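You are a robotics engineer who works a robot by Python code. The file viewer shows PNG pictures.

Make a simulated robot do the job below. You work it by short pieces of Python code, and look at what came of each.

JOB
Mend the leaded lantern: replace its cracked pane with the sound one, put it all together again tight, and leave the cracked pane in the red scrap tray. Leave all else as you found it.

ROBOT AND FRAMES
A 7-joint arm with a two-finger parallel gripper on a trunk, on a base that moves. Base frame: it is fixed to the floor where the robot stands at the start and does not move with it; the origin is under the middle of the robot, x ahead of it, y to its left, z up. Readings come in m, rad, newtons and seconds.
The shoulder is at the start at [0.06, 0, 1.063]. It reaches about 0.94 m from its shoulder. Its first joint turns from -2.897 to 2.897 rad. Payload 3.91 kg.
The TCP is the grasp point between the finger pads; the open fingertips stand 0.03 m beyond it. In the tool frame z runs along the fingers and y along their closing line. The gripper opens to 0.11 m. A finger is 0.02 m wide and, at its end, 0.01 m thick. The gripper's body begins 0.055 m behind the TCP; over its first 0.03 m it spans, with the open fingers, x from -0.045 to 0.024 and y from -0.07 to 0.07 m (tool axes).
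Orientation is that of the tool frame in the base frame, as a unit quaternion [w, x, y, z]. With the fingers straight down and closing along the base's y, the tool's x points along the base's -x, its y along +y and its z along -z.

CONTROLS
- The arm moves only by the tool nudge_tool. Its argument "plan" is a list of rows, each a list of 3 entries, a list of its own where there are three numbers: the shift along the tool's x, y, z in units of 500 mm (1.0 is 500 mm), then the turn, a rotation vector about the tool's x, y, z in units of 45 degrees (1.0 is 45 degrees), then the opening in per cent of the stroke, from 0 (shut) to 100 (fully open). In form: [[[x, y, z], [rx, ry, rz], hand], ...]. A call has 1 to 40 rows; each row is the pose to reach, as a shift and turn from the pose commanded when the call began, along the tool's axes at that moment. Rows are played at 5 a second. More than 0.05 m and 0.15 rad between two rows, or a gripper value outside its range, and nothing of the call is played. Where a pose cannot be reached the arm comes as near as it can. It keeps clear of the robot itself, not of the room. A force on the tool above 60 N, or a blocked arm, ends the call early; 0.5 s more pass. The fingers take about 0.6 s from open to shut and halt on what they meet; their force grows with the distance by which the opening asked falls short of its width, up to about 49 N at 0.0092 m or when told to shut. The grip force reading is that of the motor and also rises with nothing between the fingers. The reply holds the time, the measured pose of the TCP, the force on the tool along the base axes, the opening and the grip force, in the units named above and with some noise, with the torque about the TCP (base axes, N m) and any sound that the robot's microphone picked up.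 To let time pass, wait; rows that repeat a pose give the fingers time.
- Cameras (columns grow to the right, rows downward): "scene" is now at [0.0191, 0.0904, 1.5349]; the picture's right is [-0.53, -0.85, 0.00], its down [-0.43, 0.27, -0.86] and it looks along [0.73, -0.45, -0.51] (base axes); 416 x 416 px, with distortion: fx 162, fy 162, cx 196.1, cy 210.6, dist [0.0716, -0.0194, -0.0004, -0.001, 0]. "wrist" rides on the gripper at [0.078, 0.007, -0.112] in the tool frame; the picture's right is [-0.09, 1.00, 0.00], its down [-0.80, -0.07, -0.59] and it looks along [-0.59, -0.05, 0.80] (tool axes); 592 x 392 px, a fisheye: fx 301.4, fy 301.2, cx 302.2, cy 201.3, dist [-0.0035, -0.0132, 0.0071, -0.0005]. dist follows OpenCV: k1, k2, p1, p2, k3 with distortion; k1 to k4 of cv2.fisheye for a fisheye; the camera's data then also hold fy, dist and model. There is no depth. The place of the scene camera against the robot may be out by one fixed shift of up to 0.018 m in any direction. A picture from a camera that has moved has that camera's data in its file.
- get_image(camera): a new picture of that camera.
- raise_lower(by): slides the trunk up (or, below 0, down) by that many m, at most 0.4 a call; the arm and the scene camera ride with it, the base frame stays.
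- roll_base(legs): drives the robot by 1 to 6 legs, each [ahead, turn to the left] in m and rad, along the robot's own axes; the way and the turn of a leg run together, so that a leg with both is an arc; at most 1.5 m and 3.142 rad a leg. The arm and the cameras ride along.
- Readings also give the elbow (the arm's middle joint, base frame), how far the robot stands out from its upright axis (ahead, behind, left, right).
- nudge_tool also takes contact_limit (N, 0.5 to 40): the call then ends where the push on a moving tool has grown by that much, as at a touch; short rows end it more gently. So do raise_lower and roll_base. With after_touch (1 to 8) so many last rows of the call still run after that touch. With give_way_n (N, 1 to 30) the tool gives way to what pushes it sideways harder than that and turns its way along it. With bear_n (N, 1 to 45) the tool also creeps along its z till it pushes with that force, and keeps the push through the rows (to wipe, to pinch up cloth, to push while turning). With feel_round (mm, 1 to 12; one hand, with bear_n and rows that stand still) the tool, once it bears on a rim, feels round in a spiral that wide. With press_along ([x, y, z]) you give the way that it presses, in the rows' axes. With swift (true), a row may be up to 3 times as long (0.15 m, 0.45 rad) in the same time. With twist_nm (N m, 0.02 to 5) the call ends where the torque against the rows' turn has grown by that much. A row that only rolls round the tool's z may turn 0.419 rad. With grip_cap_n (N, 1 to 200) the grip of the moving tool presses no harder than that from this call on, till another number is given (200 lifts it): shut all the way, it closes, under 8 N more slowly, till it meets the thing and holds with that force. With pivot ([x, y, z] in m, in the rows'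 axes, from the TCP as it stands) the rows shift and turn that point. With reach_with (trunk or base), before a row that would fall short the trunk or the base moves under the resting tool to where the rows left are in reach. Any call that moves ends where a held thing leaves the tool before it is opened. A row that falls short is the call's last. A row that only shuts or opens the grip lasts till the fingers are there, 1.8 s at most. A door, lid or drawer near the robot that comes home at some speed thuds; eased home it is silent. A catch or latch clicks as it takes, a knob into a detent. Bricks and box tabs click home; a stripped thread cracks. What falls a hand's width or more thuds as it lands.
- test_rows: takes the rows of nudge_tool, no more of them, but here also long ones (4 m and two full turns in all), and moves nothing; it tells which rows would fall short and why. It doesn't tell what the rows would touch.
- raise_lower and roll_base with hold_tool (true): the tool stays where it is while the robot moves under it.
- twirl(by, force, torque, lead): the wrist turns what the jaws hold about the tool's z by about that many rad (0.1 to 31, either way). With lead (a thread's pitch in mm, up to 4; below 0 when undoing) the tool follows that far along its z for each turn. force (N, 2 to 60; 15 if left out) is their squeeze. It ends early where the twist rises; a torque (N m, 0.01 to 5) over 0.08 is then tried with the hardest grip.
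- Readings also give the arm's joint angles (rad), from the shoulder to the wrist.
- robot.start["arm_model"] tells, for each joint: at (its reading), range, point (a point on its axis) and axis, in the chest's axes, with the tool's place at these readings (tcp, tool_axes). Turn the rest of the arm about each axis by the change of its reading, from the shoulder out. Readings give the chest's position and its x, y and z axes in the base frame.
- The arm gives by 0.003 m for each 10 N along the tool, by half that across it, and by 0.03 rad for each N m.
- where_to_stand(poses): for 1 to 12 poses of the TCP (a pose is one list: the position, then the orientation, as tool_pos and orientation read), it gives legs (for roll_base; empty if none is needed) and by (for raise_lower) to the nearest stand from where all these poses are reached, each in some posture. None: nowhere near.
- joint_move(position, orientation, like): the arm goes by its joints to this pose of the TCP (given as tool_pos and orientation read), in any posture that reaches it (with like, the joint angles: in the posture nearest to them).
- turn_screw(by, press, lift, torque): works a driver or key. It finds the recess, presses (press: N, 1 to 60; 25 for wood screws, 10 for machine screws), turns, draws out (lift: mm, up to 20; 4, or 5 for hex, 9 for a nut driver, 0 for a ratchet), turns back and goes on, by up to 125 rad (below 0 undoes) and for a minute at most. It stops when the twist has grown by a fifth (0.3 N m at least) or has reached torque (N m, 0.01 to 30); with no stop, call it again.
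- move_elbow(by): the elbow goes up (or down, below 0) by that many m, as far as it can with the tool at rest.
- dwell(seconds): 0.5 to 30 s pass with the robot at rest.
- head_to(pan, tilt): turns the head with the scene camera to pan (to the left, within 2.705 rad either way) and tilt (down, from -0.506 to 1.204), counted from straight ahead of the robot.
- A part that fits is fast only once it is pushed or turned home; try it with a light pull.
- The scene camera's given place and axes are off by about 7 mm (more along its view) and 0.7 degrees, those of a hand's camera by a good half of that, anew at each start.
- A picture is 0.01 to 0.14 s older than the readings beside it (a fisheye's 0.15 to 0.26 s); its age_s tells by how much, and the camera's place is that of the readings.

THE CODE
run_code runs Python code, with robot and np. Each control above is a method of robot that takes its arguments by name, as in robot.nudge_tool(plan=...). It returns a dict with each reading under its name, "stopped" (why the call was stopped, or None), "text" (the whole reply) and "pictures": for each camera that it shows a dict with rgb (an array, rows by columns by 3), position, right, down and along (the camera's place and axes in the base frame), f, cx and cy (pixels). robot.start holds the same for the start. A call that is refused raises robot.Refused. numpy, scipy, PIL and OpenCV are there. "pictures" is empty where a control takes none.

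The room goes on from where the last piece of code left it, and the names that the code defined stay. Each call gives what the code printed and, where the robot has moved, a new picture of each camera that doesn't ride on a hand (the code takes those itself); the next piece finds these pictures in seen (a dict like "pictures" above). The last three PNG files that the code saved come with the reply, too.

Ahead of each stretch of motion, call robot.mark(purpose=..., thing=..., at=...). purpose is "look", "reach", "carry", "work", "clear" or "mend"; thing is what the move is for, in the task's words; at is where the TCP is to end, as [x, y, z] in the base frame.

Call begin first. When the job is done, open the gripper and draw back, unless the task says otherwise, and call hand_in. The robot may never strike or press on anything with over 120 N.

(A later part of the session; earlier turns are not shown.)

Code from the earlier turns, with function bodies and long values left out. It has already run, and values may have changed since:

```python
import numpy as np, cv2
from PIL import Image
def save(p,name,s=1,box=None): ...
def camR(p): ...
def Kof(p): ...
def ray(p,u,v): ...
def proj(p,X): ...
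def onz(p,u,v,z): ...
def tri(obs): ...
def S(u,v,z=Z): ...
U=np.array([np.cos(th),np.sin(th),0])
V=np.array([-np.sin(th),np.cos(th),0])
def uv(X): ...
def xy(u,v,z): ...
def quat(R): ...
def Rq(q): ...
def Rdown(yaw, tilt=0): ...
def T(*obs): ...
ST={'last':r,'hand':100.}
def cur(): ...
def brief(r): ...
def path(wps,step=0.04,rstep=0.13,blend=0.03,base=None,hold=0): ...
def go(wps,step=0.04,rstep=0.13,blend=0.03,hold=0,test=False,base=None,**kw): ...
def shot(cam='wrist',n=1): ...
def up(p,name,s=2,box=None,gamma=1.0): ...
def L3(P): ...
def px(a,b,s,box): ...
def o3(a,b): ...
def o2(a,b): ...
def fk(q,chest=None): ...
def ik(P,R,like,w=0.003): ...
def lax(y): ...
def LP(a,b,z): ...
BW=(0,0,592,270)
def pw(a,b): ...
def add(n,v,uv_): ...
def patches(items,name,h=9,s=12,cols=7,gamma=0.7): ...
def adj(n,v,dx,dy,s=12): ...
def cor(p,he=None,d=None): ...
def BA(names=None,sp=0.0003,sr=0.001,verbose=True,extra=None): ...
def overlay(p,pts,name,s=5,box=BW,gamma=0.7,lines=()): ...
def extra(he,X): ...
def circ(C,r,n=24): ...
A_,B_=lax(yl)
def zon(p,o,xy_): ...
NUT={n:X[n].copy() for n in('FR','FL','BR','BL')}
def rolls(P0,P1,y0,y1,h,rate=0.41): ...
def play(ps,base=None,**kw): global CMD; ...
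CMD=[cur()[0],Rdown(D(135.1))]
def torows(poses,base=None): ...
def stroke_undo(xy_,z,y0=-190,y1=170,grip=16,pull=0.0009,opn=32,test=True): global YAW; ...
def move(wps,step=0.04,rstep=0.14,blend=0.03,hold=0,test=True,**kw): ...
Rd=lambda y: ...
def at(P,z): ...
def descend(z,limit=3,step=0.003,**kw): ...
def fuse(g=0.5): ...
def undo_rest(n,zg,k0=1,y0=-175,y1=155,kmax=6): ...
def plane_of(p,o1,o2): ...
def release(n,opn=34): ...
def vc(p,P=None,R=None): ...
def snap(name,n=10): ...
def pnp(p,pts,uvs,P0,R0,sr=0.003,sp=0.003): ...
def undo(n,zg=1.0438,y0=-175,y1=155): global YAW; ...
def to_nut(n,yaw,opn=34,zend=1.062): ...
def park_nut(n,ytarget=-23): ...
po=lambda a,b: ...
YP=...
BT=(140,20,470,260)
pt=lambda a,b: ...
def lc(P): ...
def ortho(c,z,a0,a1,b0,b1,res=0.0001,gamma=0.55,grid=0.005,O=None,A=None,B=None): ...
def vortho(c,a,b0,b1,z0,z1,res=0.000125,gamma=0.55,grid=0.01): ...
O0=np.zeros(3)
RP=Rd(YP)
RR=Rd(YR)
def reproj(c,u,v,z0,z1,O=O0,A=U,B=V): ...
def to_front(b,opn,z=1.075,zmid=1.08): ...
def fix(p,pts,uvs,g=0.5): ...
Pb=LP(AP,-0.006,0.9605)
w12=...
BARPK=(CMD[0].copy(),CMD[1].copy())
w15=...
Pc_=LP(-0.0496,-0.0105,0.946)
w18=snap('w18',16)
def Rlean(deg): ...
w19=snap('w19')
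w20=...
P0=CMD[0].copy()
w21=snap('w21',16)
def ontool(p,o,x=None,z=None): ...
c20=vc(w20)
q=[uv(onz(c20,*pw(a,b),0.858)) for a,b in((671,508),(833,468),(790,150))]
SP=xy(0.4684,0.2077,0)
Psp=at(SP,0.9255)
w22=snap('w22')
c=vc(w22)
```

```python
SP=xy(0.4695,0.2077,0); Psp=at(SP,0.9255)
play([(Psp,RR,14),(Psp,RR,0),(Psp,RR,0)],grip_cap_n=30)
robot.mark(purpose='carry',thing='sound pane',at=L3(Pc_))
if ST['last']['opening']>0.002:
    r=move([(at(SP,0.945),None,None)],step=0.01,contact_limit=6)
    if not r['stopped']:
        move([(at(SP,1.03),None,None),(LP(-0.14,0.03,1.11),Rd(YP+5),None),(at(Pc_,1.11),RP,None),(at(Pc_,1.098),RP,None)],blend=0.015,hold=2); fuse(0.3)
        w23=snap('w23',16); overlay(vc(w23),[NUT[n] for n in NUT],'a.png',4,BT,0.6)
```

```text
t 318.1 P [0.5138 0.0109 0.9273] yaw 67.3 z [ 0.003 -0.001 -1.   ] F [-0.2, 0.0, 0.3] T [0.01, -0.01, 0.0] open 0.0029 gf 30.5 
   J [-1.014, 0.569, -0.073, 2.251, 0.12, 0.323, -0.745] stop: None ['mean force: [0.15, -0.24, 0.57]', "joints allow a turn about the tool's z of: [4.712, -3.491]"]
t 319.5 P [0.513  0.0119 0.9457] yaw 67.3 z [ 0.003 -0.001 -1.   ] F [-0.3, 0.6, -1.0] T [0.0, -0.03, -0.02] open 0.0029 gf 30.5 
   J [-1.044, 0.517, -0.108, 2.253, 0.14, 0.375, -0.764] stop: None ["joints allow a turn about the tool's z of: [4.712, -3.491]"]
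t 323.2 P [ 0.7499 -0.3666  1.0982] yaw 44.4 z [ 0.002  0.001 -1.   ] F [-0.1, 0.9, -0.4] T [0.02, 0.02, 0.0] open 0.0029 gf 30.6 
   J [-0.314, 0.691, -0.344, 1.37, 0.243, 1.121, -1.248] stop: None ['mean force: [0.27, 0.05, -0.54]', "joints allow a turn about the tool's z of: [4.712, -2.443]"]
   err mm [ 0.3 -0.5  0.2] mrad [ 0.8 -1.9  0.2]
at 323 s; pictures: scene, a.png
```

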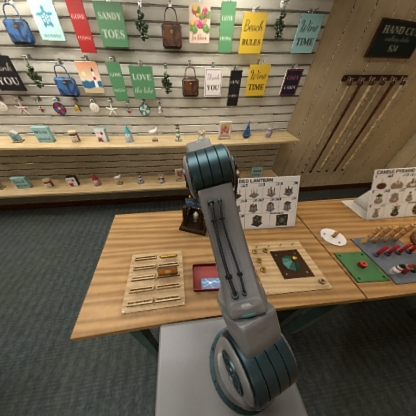

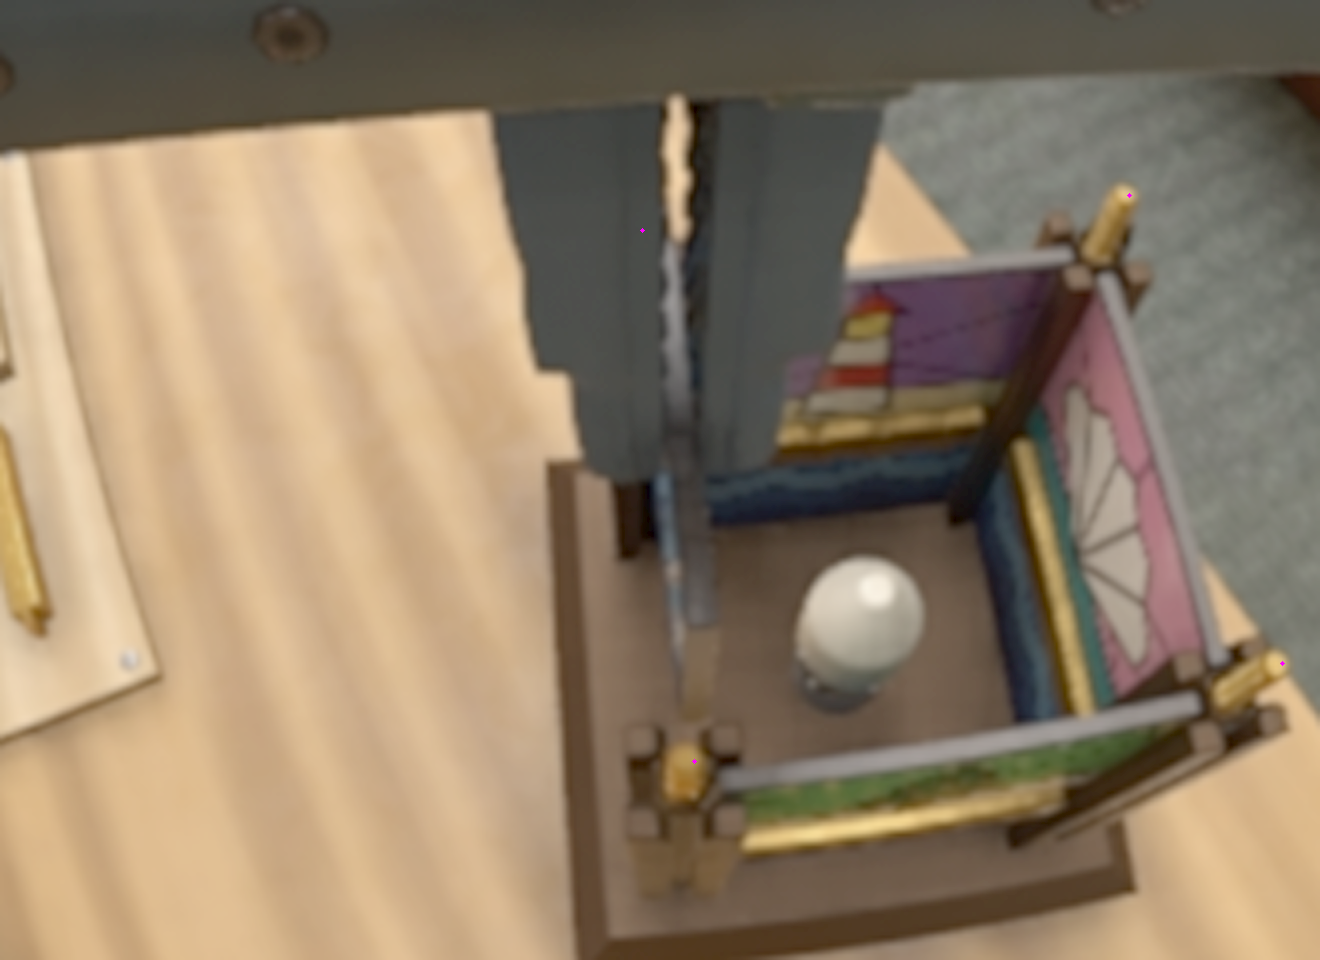

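```python
P18,R18=pnp(w18,[NUT['FR'],NUT['BL'],NUT['BR']],[pt(690,750),pt(1147,160),pt(1310,648)],w18['CP'],w18['CR'],sp=0.002,sr=0.002); c18=vc(w18,P18,R18)
c=fix(w23,[NUT['FR'],NUT['BL'],NUT['BR']],[pt(686,758),pt(1125,196),pt(1275,662)],g=1)
print('TCP18',lc(P18),'TCP',lc(CMD[0]),'yaw',[np.degrees(np.arctan2(R[1,1],R[0,1]))-90 for R in(R18,CMD[1])])
for nm,cc,P,o1,o2 in(('cracked',c18,P18,pt(702,612),pt(695,705)),('sound',c,CMD[0],pt(703,624),pt(695,718))):
    print(nm,lc(onz(cc,*o1,P[2]-0.019)),lc(onz(cc,*o2,P[2]-0.0675)))
Image.fromarray(np.hstack([ortho(cc,z,-0.063,-0.036,-0.063,-0.02,0.00008,0.6) for cc,z in((c18,1.0075),(c18,P18[2]-0.0675),(c,1.0075),(c,CMD[0][2]-0.0675))])).save('b.png')
```

```text
pnp d mm [ 1.2 -0.2 -1.9] mrad [-0.5  0.5  2.2] res [-0.1 -0.2  0.4 -0.2 -0.2  0.3]
pnp d mm [ 0.2 -1.1  0.4] mrad [-0.1 -0.2  1.5] res [-0.2 -0.2  0.3  0.2 -0.  -0. ]
TCP18 [ -48.6461   -9.8098 1086.082 ] TCP [ -48.4814  -11.1447 1098.474 ] yaw [np.float64(44.52605272351457), np.float64(44.491995621908984)]
cracked [ -48.2795  -41.9194 1067.082 ] [ -47.8835  -41.0946 1018.582 ]
sound [ -48.1615  -44.6682 1079.474 ] [ -47.9078  -44.3685 1030.974 ]
at 323 s; pictures: b.png
```

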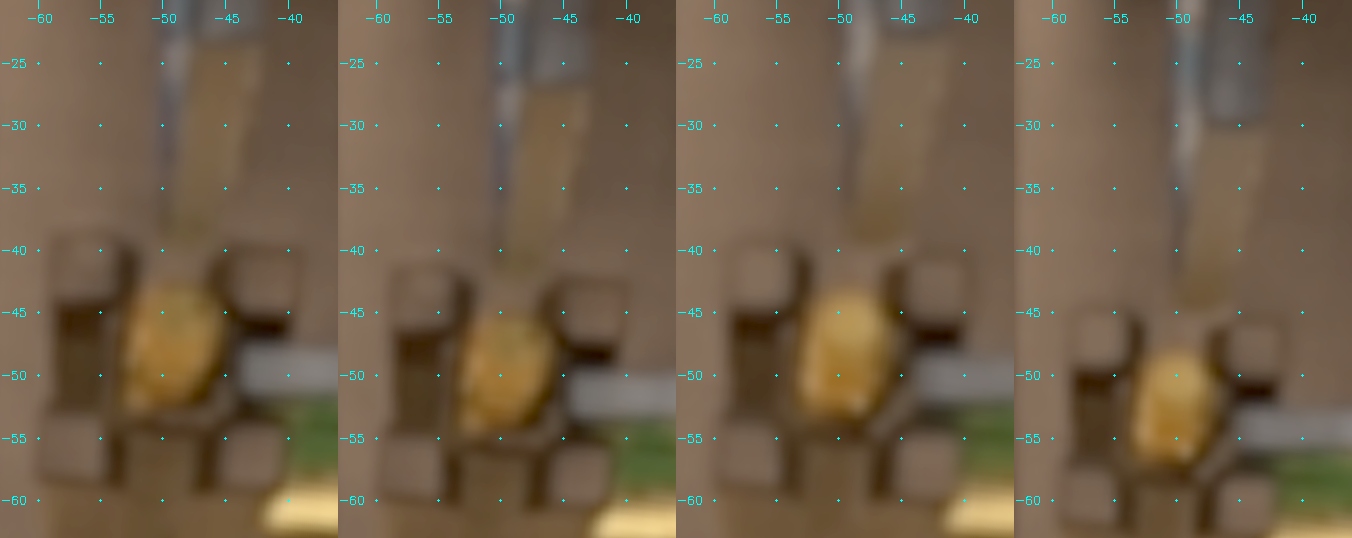

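```python
Pi=LP(-0.0499,-0.0099,1.0795)
play(path([(at(Pi,1.092),RP,0),(Pi,RP,0)],step=0.008,base=tuple(CMD),hold=1),contact_limit=3)
w24=snap('w24',16); c=vc(w24)
Image.fromarray(np.hstack([ortho(c,z,-0.063,-0.036,-0.063,-0.02,0.00006,0.6) for z in(1.0075,CMD[0][2]-0.0675)])).save('b.png'); overlay(c,[NUT[n] for n in NUT],'a.png',4,BT,0.6)
```

```text
t 324.7 P [ 0.7486 -0.3644  1.0814] yaw 44.4 z [ 0.002  0.001 -1.   ] F [-1.2, 0.4, -0.5] T [-0.01, 0.01, 0.02] open 0.0029 gf 30.7 
   J [-0.314, 0.703, -0.335, 1.401, 0.246, 1.077, -1.251] stop: None ["joints allow a turn about the tool's z of: [4.712, -2.443]"]
at 325 s; pictures: scene, b.png, a.png
```

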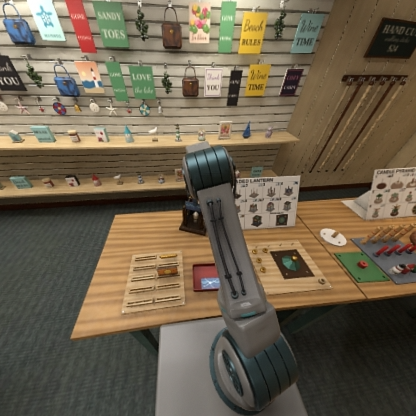

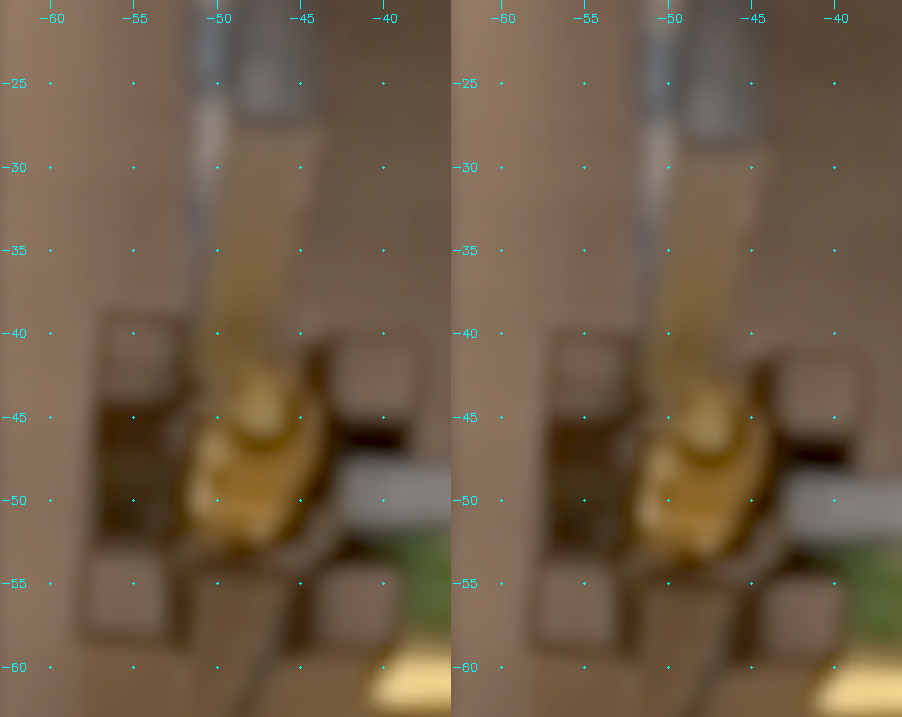

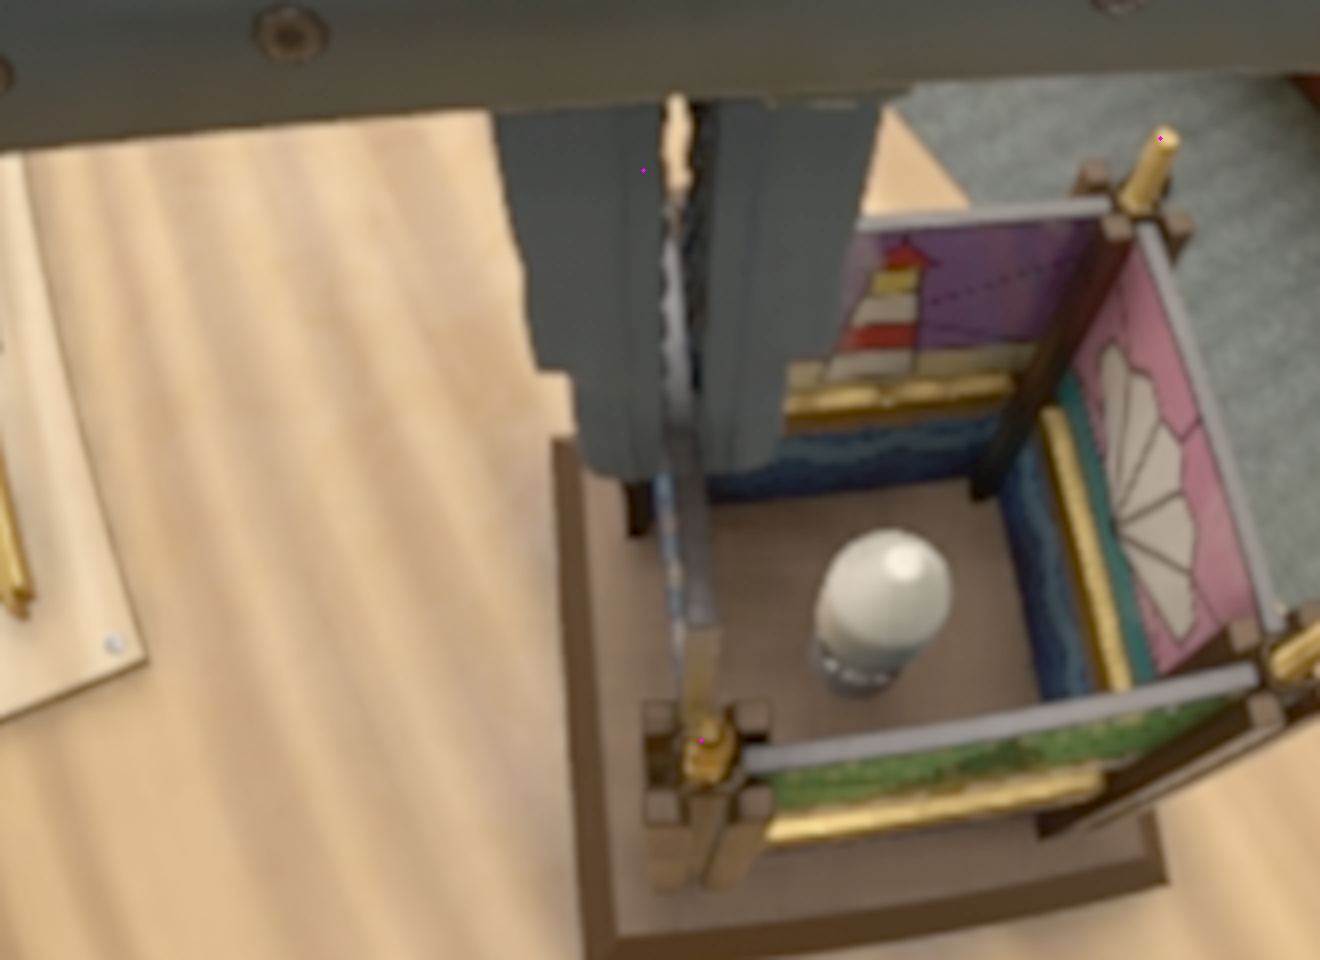

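```python
Pi=LP(-0.0490,-0.0099,1.0795); CMD[0]=Pi.copy()+A_*(-0.0009)
ps=[(at(Pi,z),RP,0) for z in np.arange(1.078,1.0595,-0.002)]
r=play(ps,contact_limit=3)
w25=snap('w25'); up(w25,'a.png',4,BT,0.6)
```

```text
t 327.2 P [ 0.7493 -0.3662  1.0608] yaw 44.4 z [ 0.002  0.001 -1.   ] F [0.0, 0.5, -0.5] T [0.03, 0.0, -0.01] open 0.0029 gf 30.2 
   J [-0.305, 0.73, -0.325, 1.415, 0.251, 1.037, -1.257] stop: None ["joints allow a turn about the tool's z of: [4.712, -2.443]"]
at 327 s; pictures: scene, a.png
```

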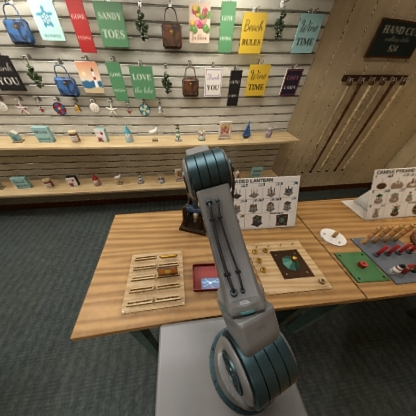

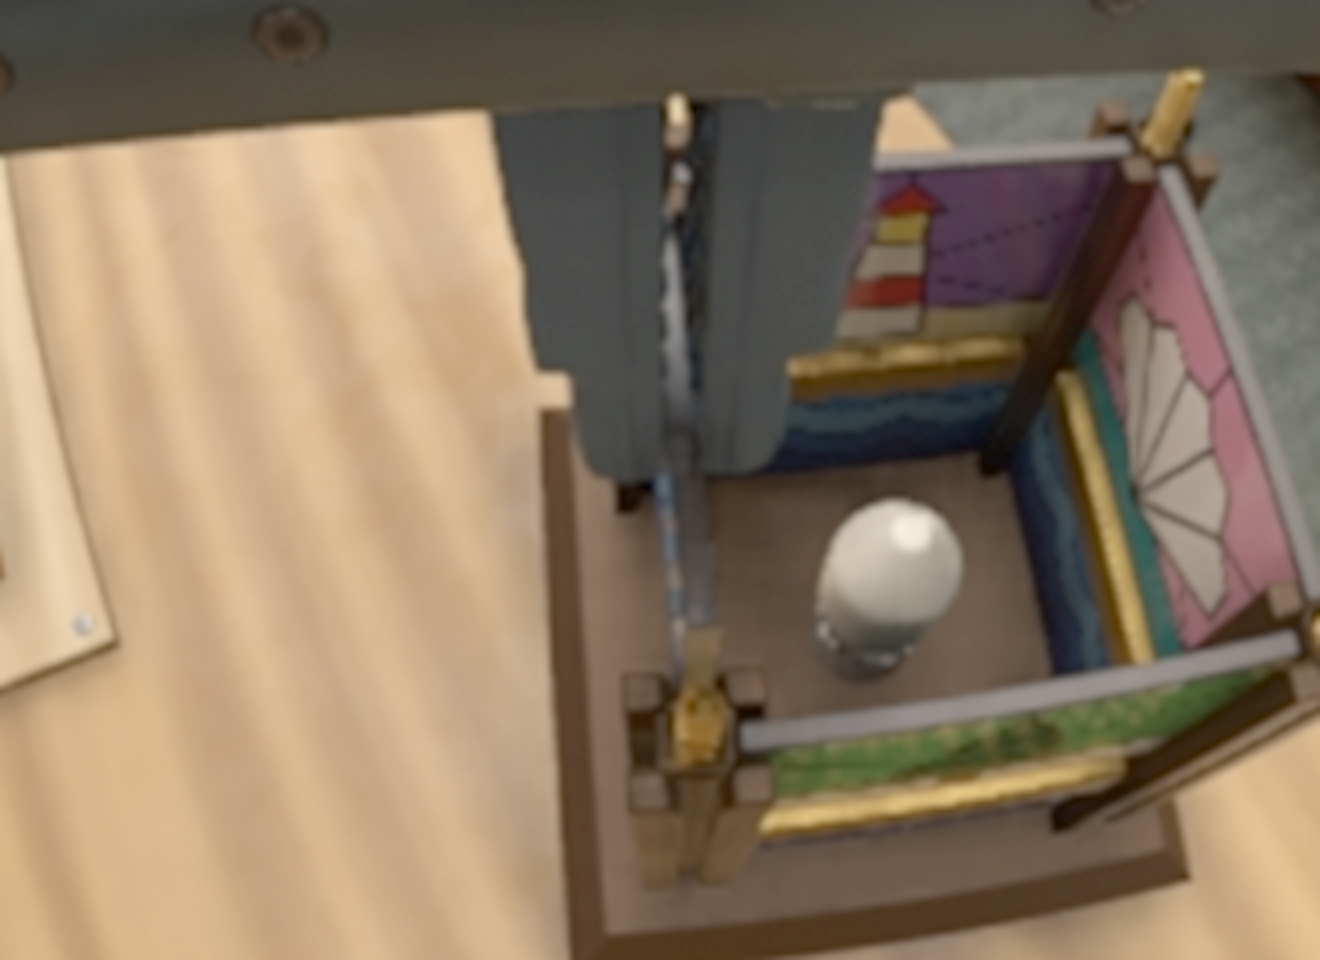

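```python
ps=[(at(Pi,z),RP,0) for z in list(np.arange(1.055,0.9545,-0.005))+list(np.arange(0.952,0.9405,-0.002))]
r=play(ps,contact_limit=4)
w26=snap('w26'); up(w26,'a.png',4,BT,0.6)
```

```text
t 333.3 P [ 0.7493 -0.3646  0.9438] yaw 44.4 z [ 0.001 -0.002 -1.   ] F [-0.1, -1.2, 0.3] T [-0.1, 0.03, -0.04] open 0.0029 gf 30.7 
   J [-0.288, 0.897, -0.288, 1.468, 0.309, 0.822, -1.295] stop: stopped in row 27: the force on the tool changed by as much as was asked; the commanded pose now lies on the row's line, as far along as the tool got ["joints allow a turn about the tool's z of: [4.712, -2.618]", "stopped in row 27: the force on the tool changed by as much as was asked; the commanded pose now lies on the row's line, as far along as the tool got"]
at 333 s; pictures: scene, a.png
```

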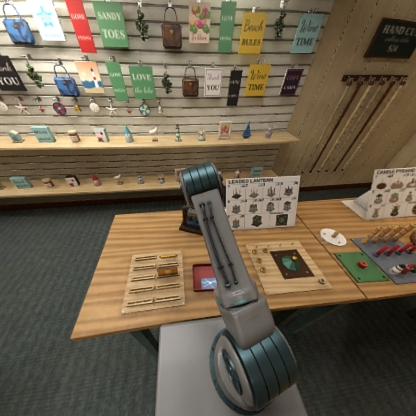

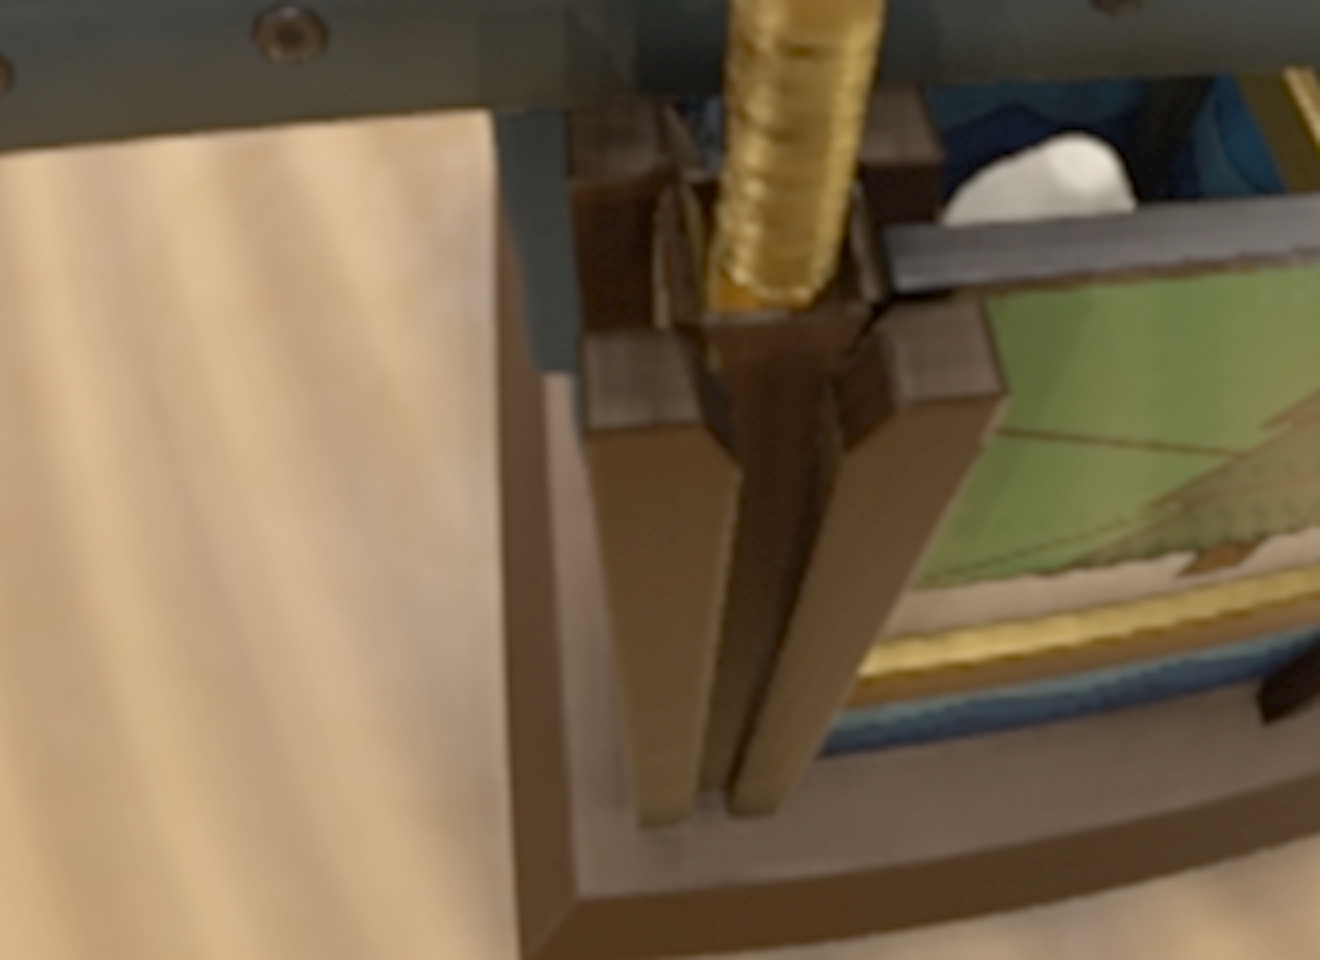

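```python
CMD[0]=at(Pi,0.9440); CMD[1]=RP
robot.mark(purpose='clear',thing='sound pane',at=L3(at(Pi,1.07)))
play([(CMD[0],RP,16)])
move([(at(Pi,1.068),RP,17)],step=0.025)
w27=snap('w27'); up(w27,'a.png',4,BT,0.6)
PB=BARPK[0].copy()
robot.mark(purpose='reach',thing='brass bar above the sound pane',at=L3(PB))
move([(LP(-0.125,0.02,1.07),Rd(YP+6),19),(at(PB,0.98),RR,20),(at(PB,0.93),RR,20),(at(PB,0.908),RR,20)],blend=0.015,hold=1); fuse(0.2)
w28=snap('w28'); 
Image.fromarray(np.hstack([ortho(vc(p),0.873,0.61,0.70,0.035,0.13,0.00013,1.0,0.005,O=O0,A=U,B=V) for p in(w15,w28)])).save('b.png'); print(uv(PB),uv(CMD[0]))
```

```text
t 333.8 P [ 0.7494 -0.3643  0.9435] yaw 44.4 z [ 0.  0. -1.] F [0.8, 0.4, 0.0] T [0.01, 0.0, 0.0] open 0.018 gf 0.1 
   J [-0.288, 0.897, -0.29, 1.468, 0.309, 0.822, -1.293] stop: None ['mean force: [-0.22, -0.16, 0.37]', "joints allow a turn about the tool's z of: [4.712, -2.618]"]
t 335.7 P [ 0.7487 -0.3643  1.0693] yaw 44.4 z [ 0.001 -0.002 -1.   ] F [0.3, 0.0, -0.8] T [-0.03, -0.04, 0.02] open 0.018 gf 0.1 
   J [-0.304, 0.714, -0.314, 1.41, 0.236, 1.052, -1.241] stop: None ["joints allow a turn about the tool's z of: [4.712, -2.443]"]
t 338.1 P [ 0.6526 -0.1627  0.9081] yaw 67.4 z [ 0.001 -0.004 -1.   ] F [-0.5, 0.4, -0.7] T [0.01, -0.01, -0.01] open 0.0219 gf 0.1 
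   J [-0.579, 0.731, -0.148, 1.958, 0.215, 0.464, -1.311] stop: None ["joints allow a turn about the tool's z of: [5.061, -2.793]"]
   err mm [0.7 2.  0.1] mrad [-4.4 -0.6  0.2]
[0.6651 0.0984 0.8929] [0.6651 0.0989 0.908 ]
at 338 s; pictures: scene, a.png, b.png
```

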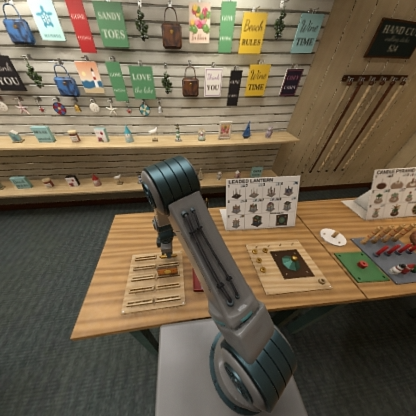

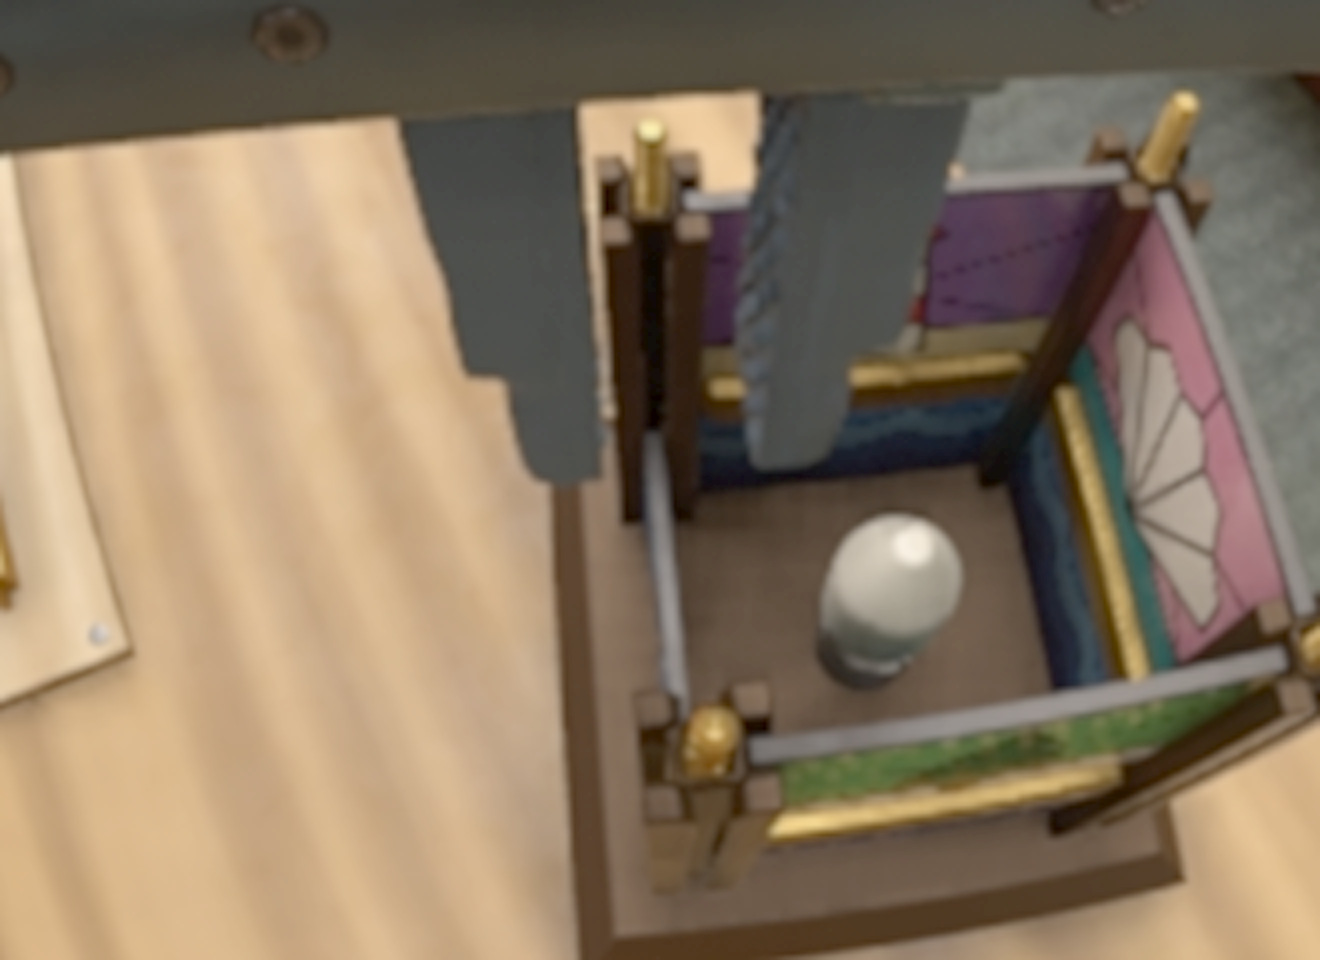

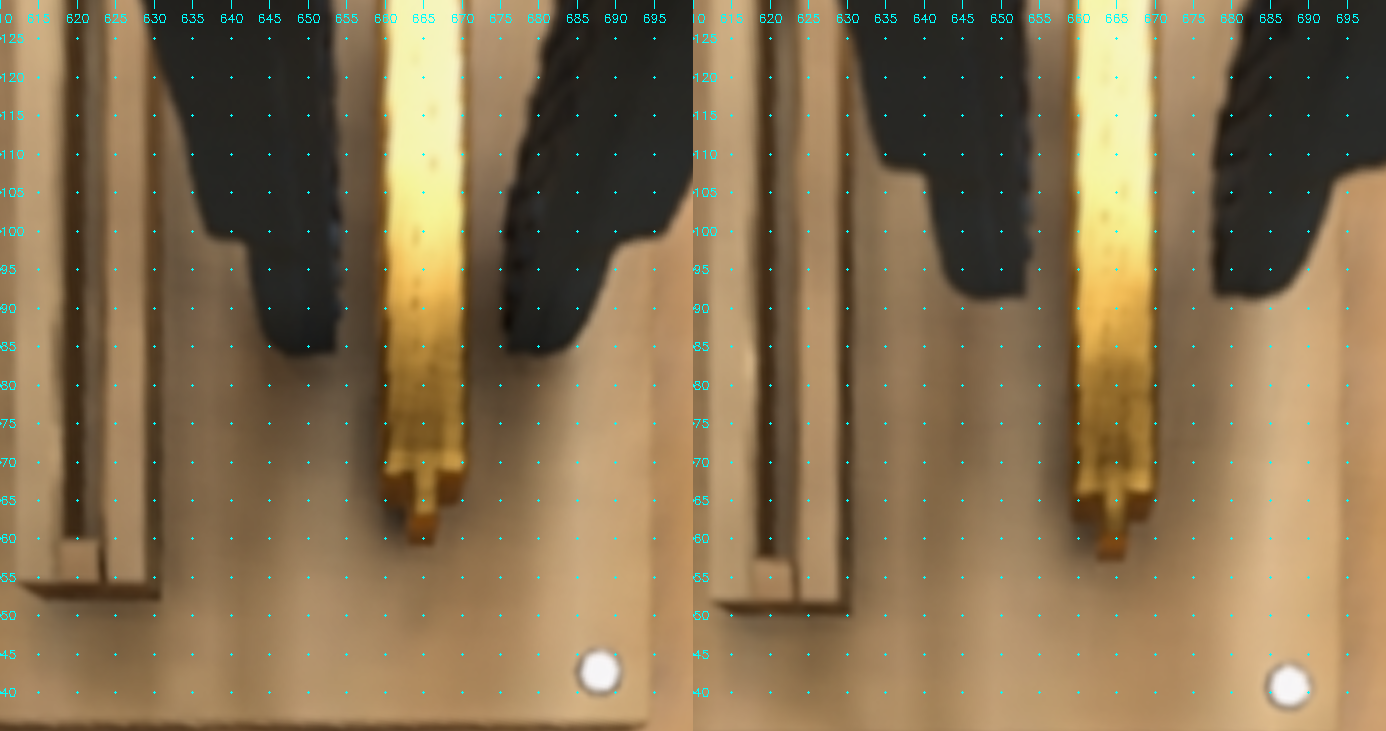

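```python
Pg=xy(0.6648,0.0966,0.8932)
play(path([(Pg,RR,19)],step=0.01,base=tuple(CMD),hold=1)+[(Pg,RR,0)]*2,grip_cap_n=30)
robot.mark(purpose='carry',thing='brass bar above the sound pane',at=L3(Pb))
if ST['last']['opening']>0.008:
    move([(at(Pg,0.93),None,None),(at(Pg,1.0),None,None),(LP(-0.125,0.01,1.075),Rd(YP+5),None),(at(Pb,1.075),RP,None),(at(Pb,1.064),RP,None)],blend=0.015,hold=2); fuse(0.3)
    w29=snap('w29',16); overlay(vc(w29),[NUT[n] for n in NUT],'a.png',4,BT,0.6)
```

```text
t 340.3 P [ 0.652  -0.1661  0.8951] yaw 67.4 z [-0.001 -0.003 -1.   ] F [-1.5, 0.1, 0.3] T [-0.01, -0.01, 0.02] open 0.0109 gf 24.6 
   J [-0.565, 0.763, -0.136, 1.958, 0.216, 0.435, -1.318] stop: None ['mean force: [-0.1, -0.18, 0.05]', "joints allow a turn about the tool's z of: [5.061, -2.793]"]
t 343.0 P [ 0.7533 -0.3628  1.064 ] yaw 44.4 z [-0.004  0.005 -1.   ] F [-0.4, -0.1, -0.3] T [0.0, 0.04, -0.01] open 0.0108 gf 29.6 
   J [-0.314, 0.733, -0.335, 1.393, 0.258, 1.061, -1.253] stop: None ['mean force: [-0.13, -0.3, -0.22]', "joints allow a turn about the tool's z of: [4.712, -2.443]"]
   err mm [0.3 0.4 0. ] mrad [4.8 4.1 0.2]
at 343 s; pictures: scene, a.png
```

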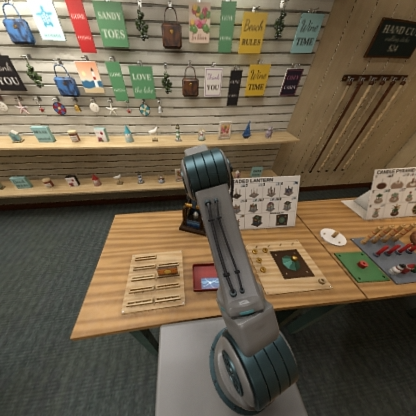

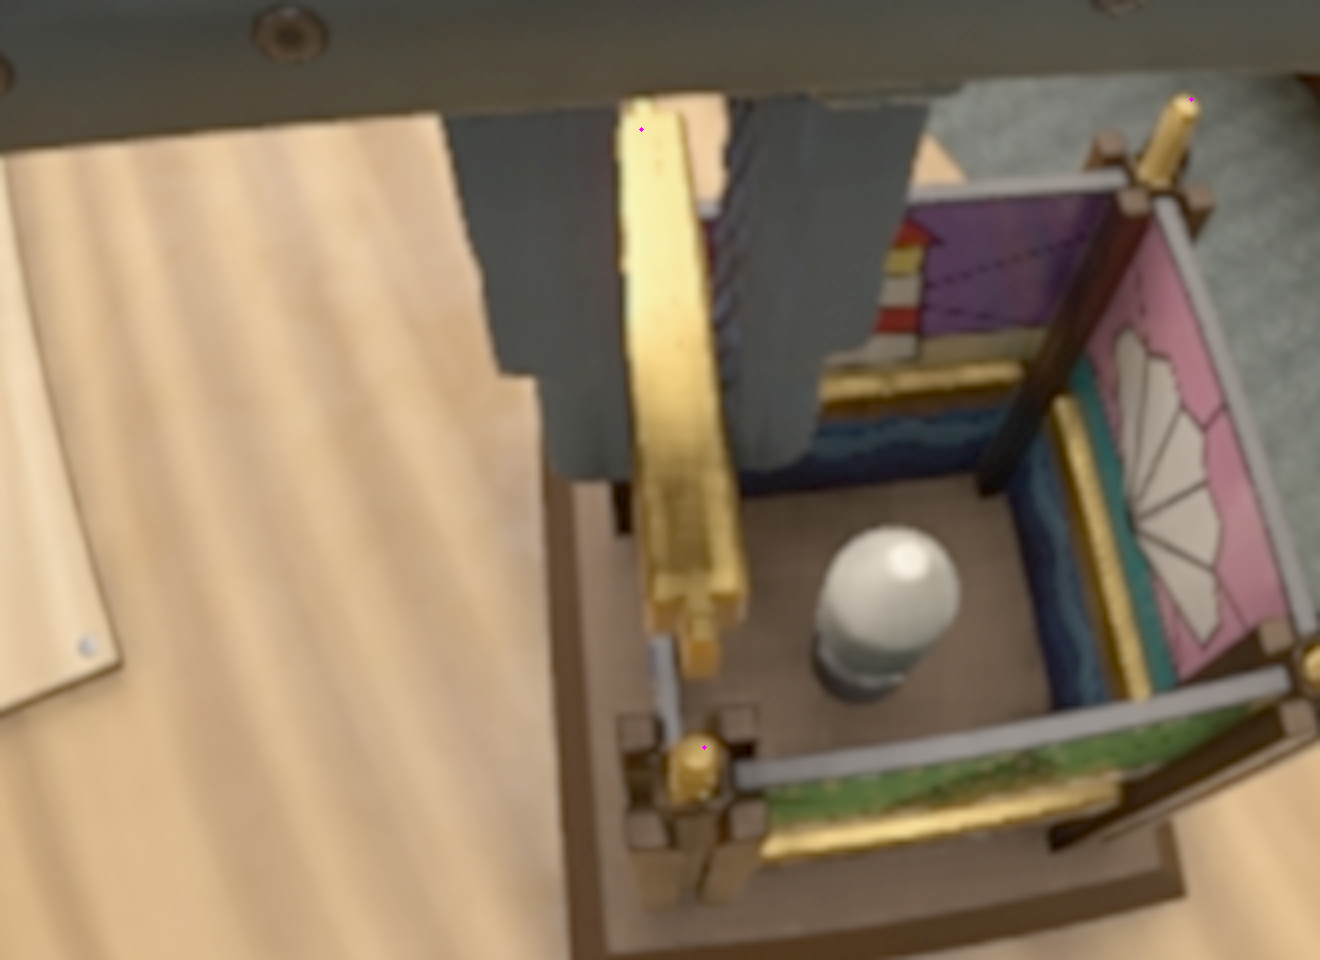

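```python
P0=CMD[0].copy()
c=fix(w29,[NUT['FR'],NUT['BL'],NUT['BR']],[pt(697,754),pt(1185,104),pt(1322,660)],g=0.7)
P12,R12=pnp(w12,[NUT['FR'],at(NUT['BL'],1.0075),at(NUT['BR'],1.0075)+A_*(-0.007)+B_*0.007],[pt(703,718),pt(1166,132),pt(1300,600)],w12['CP'],w12['CR'],sp=0.002,sr=0.002); c12=vc(w12,P12,R12)
print('before',lc(P0),'now',lc(CMD[0]),'w12',lc(P12))
print('w12 tenon',lc(onz(c12,*pt(701,638),P12[2]-0.0195)),lc(onz(c12,*pt(701,672),P12[2]-0.0335)),'shoulder far',lc(onz(c12,*pt(650,101),P12[2]-0.0195)),'near',lc(onz(c12,*pt(700,592),P12[2]-0.0195)))
for dz in(0.0195,0.021): print('now tenon',lc(onz(c,*pt(700,642),CMD[0][2]-dz)),lc(onz(c,*pt(700,678),CMD[0][2]-dz-0.014)),'shoulder far',lc(onz(c,*pt(650,111),CMD[0][2]-dz)),'near',lc(onz(c,*pt(700,595),CMD[0][2]-dz)))
Image.fromarray(np.hstack([ortho(c,z,-0.063,-0.036,-0.063,-0.02,0.00006,0.6) for z in(1.0075,CMD[0][2]-0.035)])).save('b.png')
```

```text
pnp d mm [ 0.7 -1.4  9.2] mrad [-12.5  11.2   8.8] res [ 2.7  0.2  3.5 -5.9 -6.3  4.2]
pnp d mm [-1.4 -1.4  1.3] mrad [-0.1 -0.2 -0.5] res [ 0.1 -0.  -0.1  0.  -0.  -0.1]
before [ -49.3202   -5.846  1064.    ] now [ -47.8383   -6.3562 1073.2432] w12 [ -49.2755   -8.0159 1057.2575]
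w12 tenon [ -49.3904  -43.015  1037.7575] [ -49.0313  -43.233  1023.7575] shoulder far [ -48.3766   36.3134 1037.7575] near [ -48.9398  -37.5497 1037.7575]
now tenon [ -47.7665  -41.9699 1053.7432] [ -47.4573  -42.7309 1039.7432] shoulder far [ -47.5524   35.0895 1053.7432] near [ -47.2499  -36.4071 1053.7432]
now tenon [ -47.6876  -41.5556 1052.2432] [ -47.3828  -42.3645 1038.2432] shoulder far [ -47.471    36.3859 1052.2432] near [ -47.1651  -35.9291 1052.2432]
at 343 s; pictures: b.png
```

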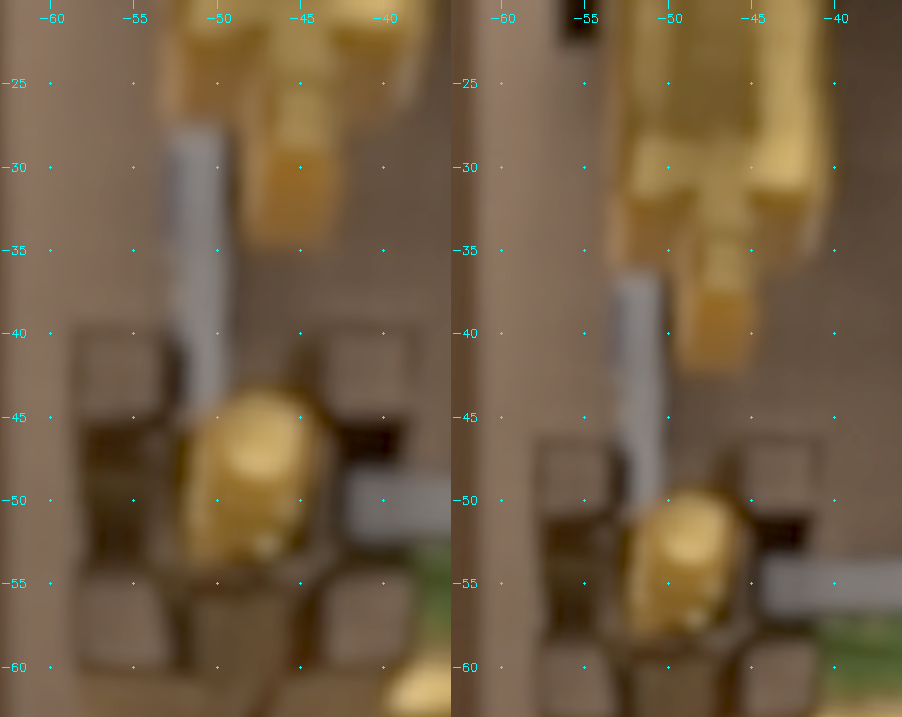

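```python
CMD[0]=w29['CP'].copy(); CMD[1]=w29['CR'].copy()
BRblk=at(NUT['BR'],1.0075)+A_*(-0.007)+B_*0.007
c=fix(w29,[NUT['FR'],NUT['BL'],BRblk,at(NUT['BL'],1.0075)-A_*0.007-B_*0.007],[pt(697,754),pt(1185,104),pt(1274,634),pt(1132,202)],g=0.7)
print('before',lc(P0),'now',lc(CMD[0]))
for dz in(0.0195,0.021): print('now tenon',lc(onz(c,*pt(700,642),CMD[0][2]-dz)),lc(onz(c,*pt(700,678),CMD[0][2]-dz-0.014)),'shoulder far',lc(onz(c,*pt(650,111),CMD[0][2]-dz)),'near',lc(onz(c,*pt(700,595),CMD[0][2]-dz)))
Image.fromarray(np.hstack([ortho(c,z,-0.063,-0.036,-0.063,-0.02,0.00006,0.6) for z in(1.0075,CMD[0][2]-0.035)])).save('b.png')
```

```text
pnp d mm [ 1.  -0.4  1.6] mrad [-1.1  0.6 -0.8] res [ 0.3  0.2  0.3 -0.6 -0.6  0.  -0.2  0.2]
before [ -49.3202   -5.846  1064.    ] now [ -48.3053   -5.3967 1065.6342]
now tenon [ -48.617   -40.8631 1046.1342] [ -48.3226  -41.3943 1032.1342] shoulder far [ -47.5938   36.9186 1046.1342] near [ -48.0445  -35.3009 1046.1342]
now tenon [ -48.5348  -40.4244 1044.6342] [ -48.2452  -41.0038 1030.6342] shoulder far [ -47.4998   38.2554 1044.6342] near [ -47.9557  -34.798  1044.6342]
at 343 s; pictures: b.png
```

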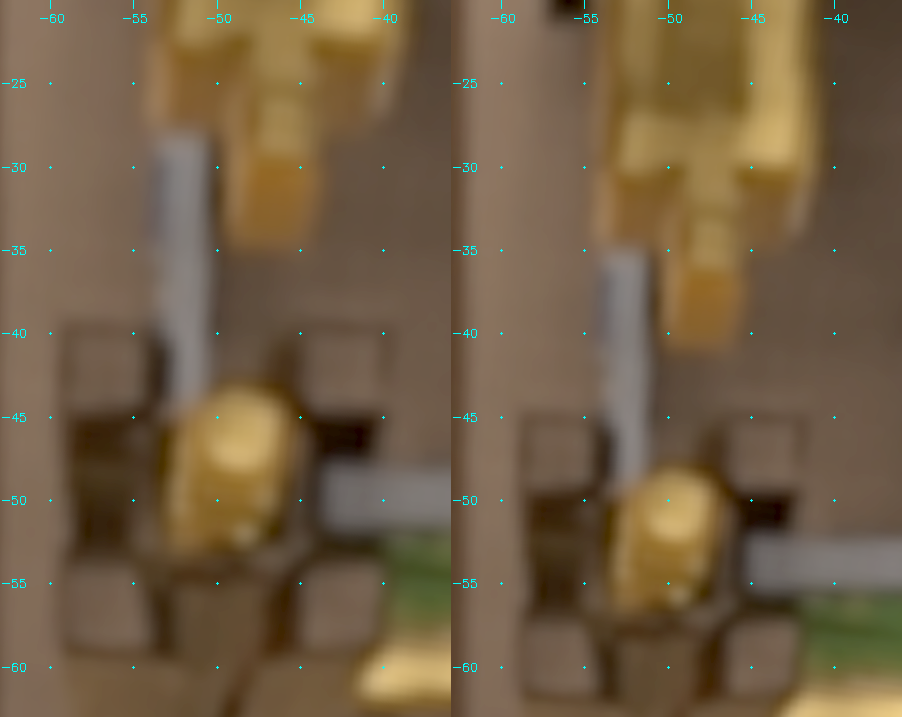

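```python
CMD[0]=LP(-0.0493,-0.0056,1.0652)
Pi=LP(-0.0496,-0.0071,1.048)
play(path([(at(Pi,1.058),RP,0),(Pi,RP,0)],step=0.008,base=tuple(CMD),hold=1),contact_limit=3)
w30=snap('w30',16); c=vc(w30)
Image.fromarray(np.hstack([ortho(c,z,-0.063,-0.036,-0.063,-0.02,0.00006,0.6) for z in(1.0075,CMD[0][2]-0.035)])).save('b.png')
```

```text
t 344.3 P [ 0.7511 -0.3635  1.0483] yaw 44.4 z [ 0.004 -0.    -1.   ] F [0.0, -0.6, -0.9] T [0.02, 0.02, 0.0] open 0.0108 gf 29.0 
   J [-0.312, 0.744, -0.326, 1.426, 0.264, 1.009, -1.258] stop: None ["joints allow a turn about the tool's z of: [4.712, -2.443]"]
at 344 s; pictures: scene, b.png
```

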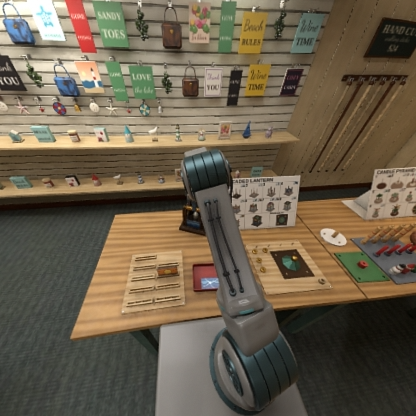

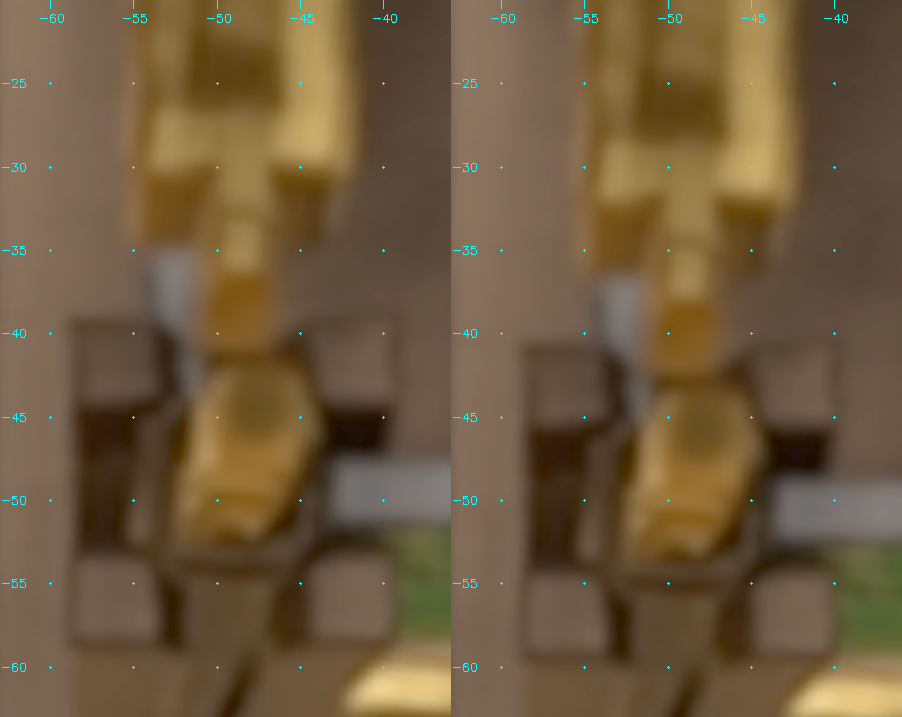

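```python
ps=[(at(Pi,z),RP,0) for z in list(np.arange(1.0455,1.0325,-0.0025))+list(np.arange(1.028,0.9695,-0.005))+list(np.arange(0.970,0.9545,-0.002))]
r=play(ps,contact_limit=3.5)
w31=snap('w31'); up(w31,'a.png',4,BT,0.6)
```

```text
t 349.8 P [ 0.7524 -0.3634  0.9612] yaw 44.4 z [ 0.004 -0.    -1.   ] F [-0.6, 0.6, 0.3] T [-0.02, 0.09, -0.01] open 0.0108 gf 29.4 
   J [-0.283, 0.866, -0.278, 1.463, 0.284, 0.848, -1.276] stop: stopped in row 25: the force on the tool changed by as much as was asked; the commanded pose now lies on the row's line, as far along as the tool got ["joints allow a turn about the tool's z of: [4.712, -2.618]", "stopped in row 25: the force on the tool changed by as much as was asked; the commanded pose now lies on the row's line, as far along as the tool got"]
at 350 s; pictures: scene, a.png
```

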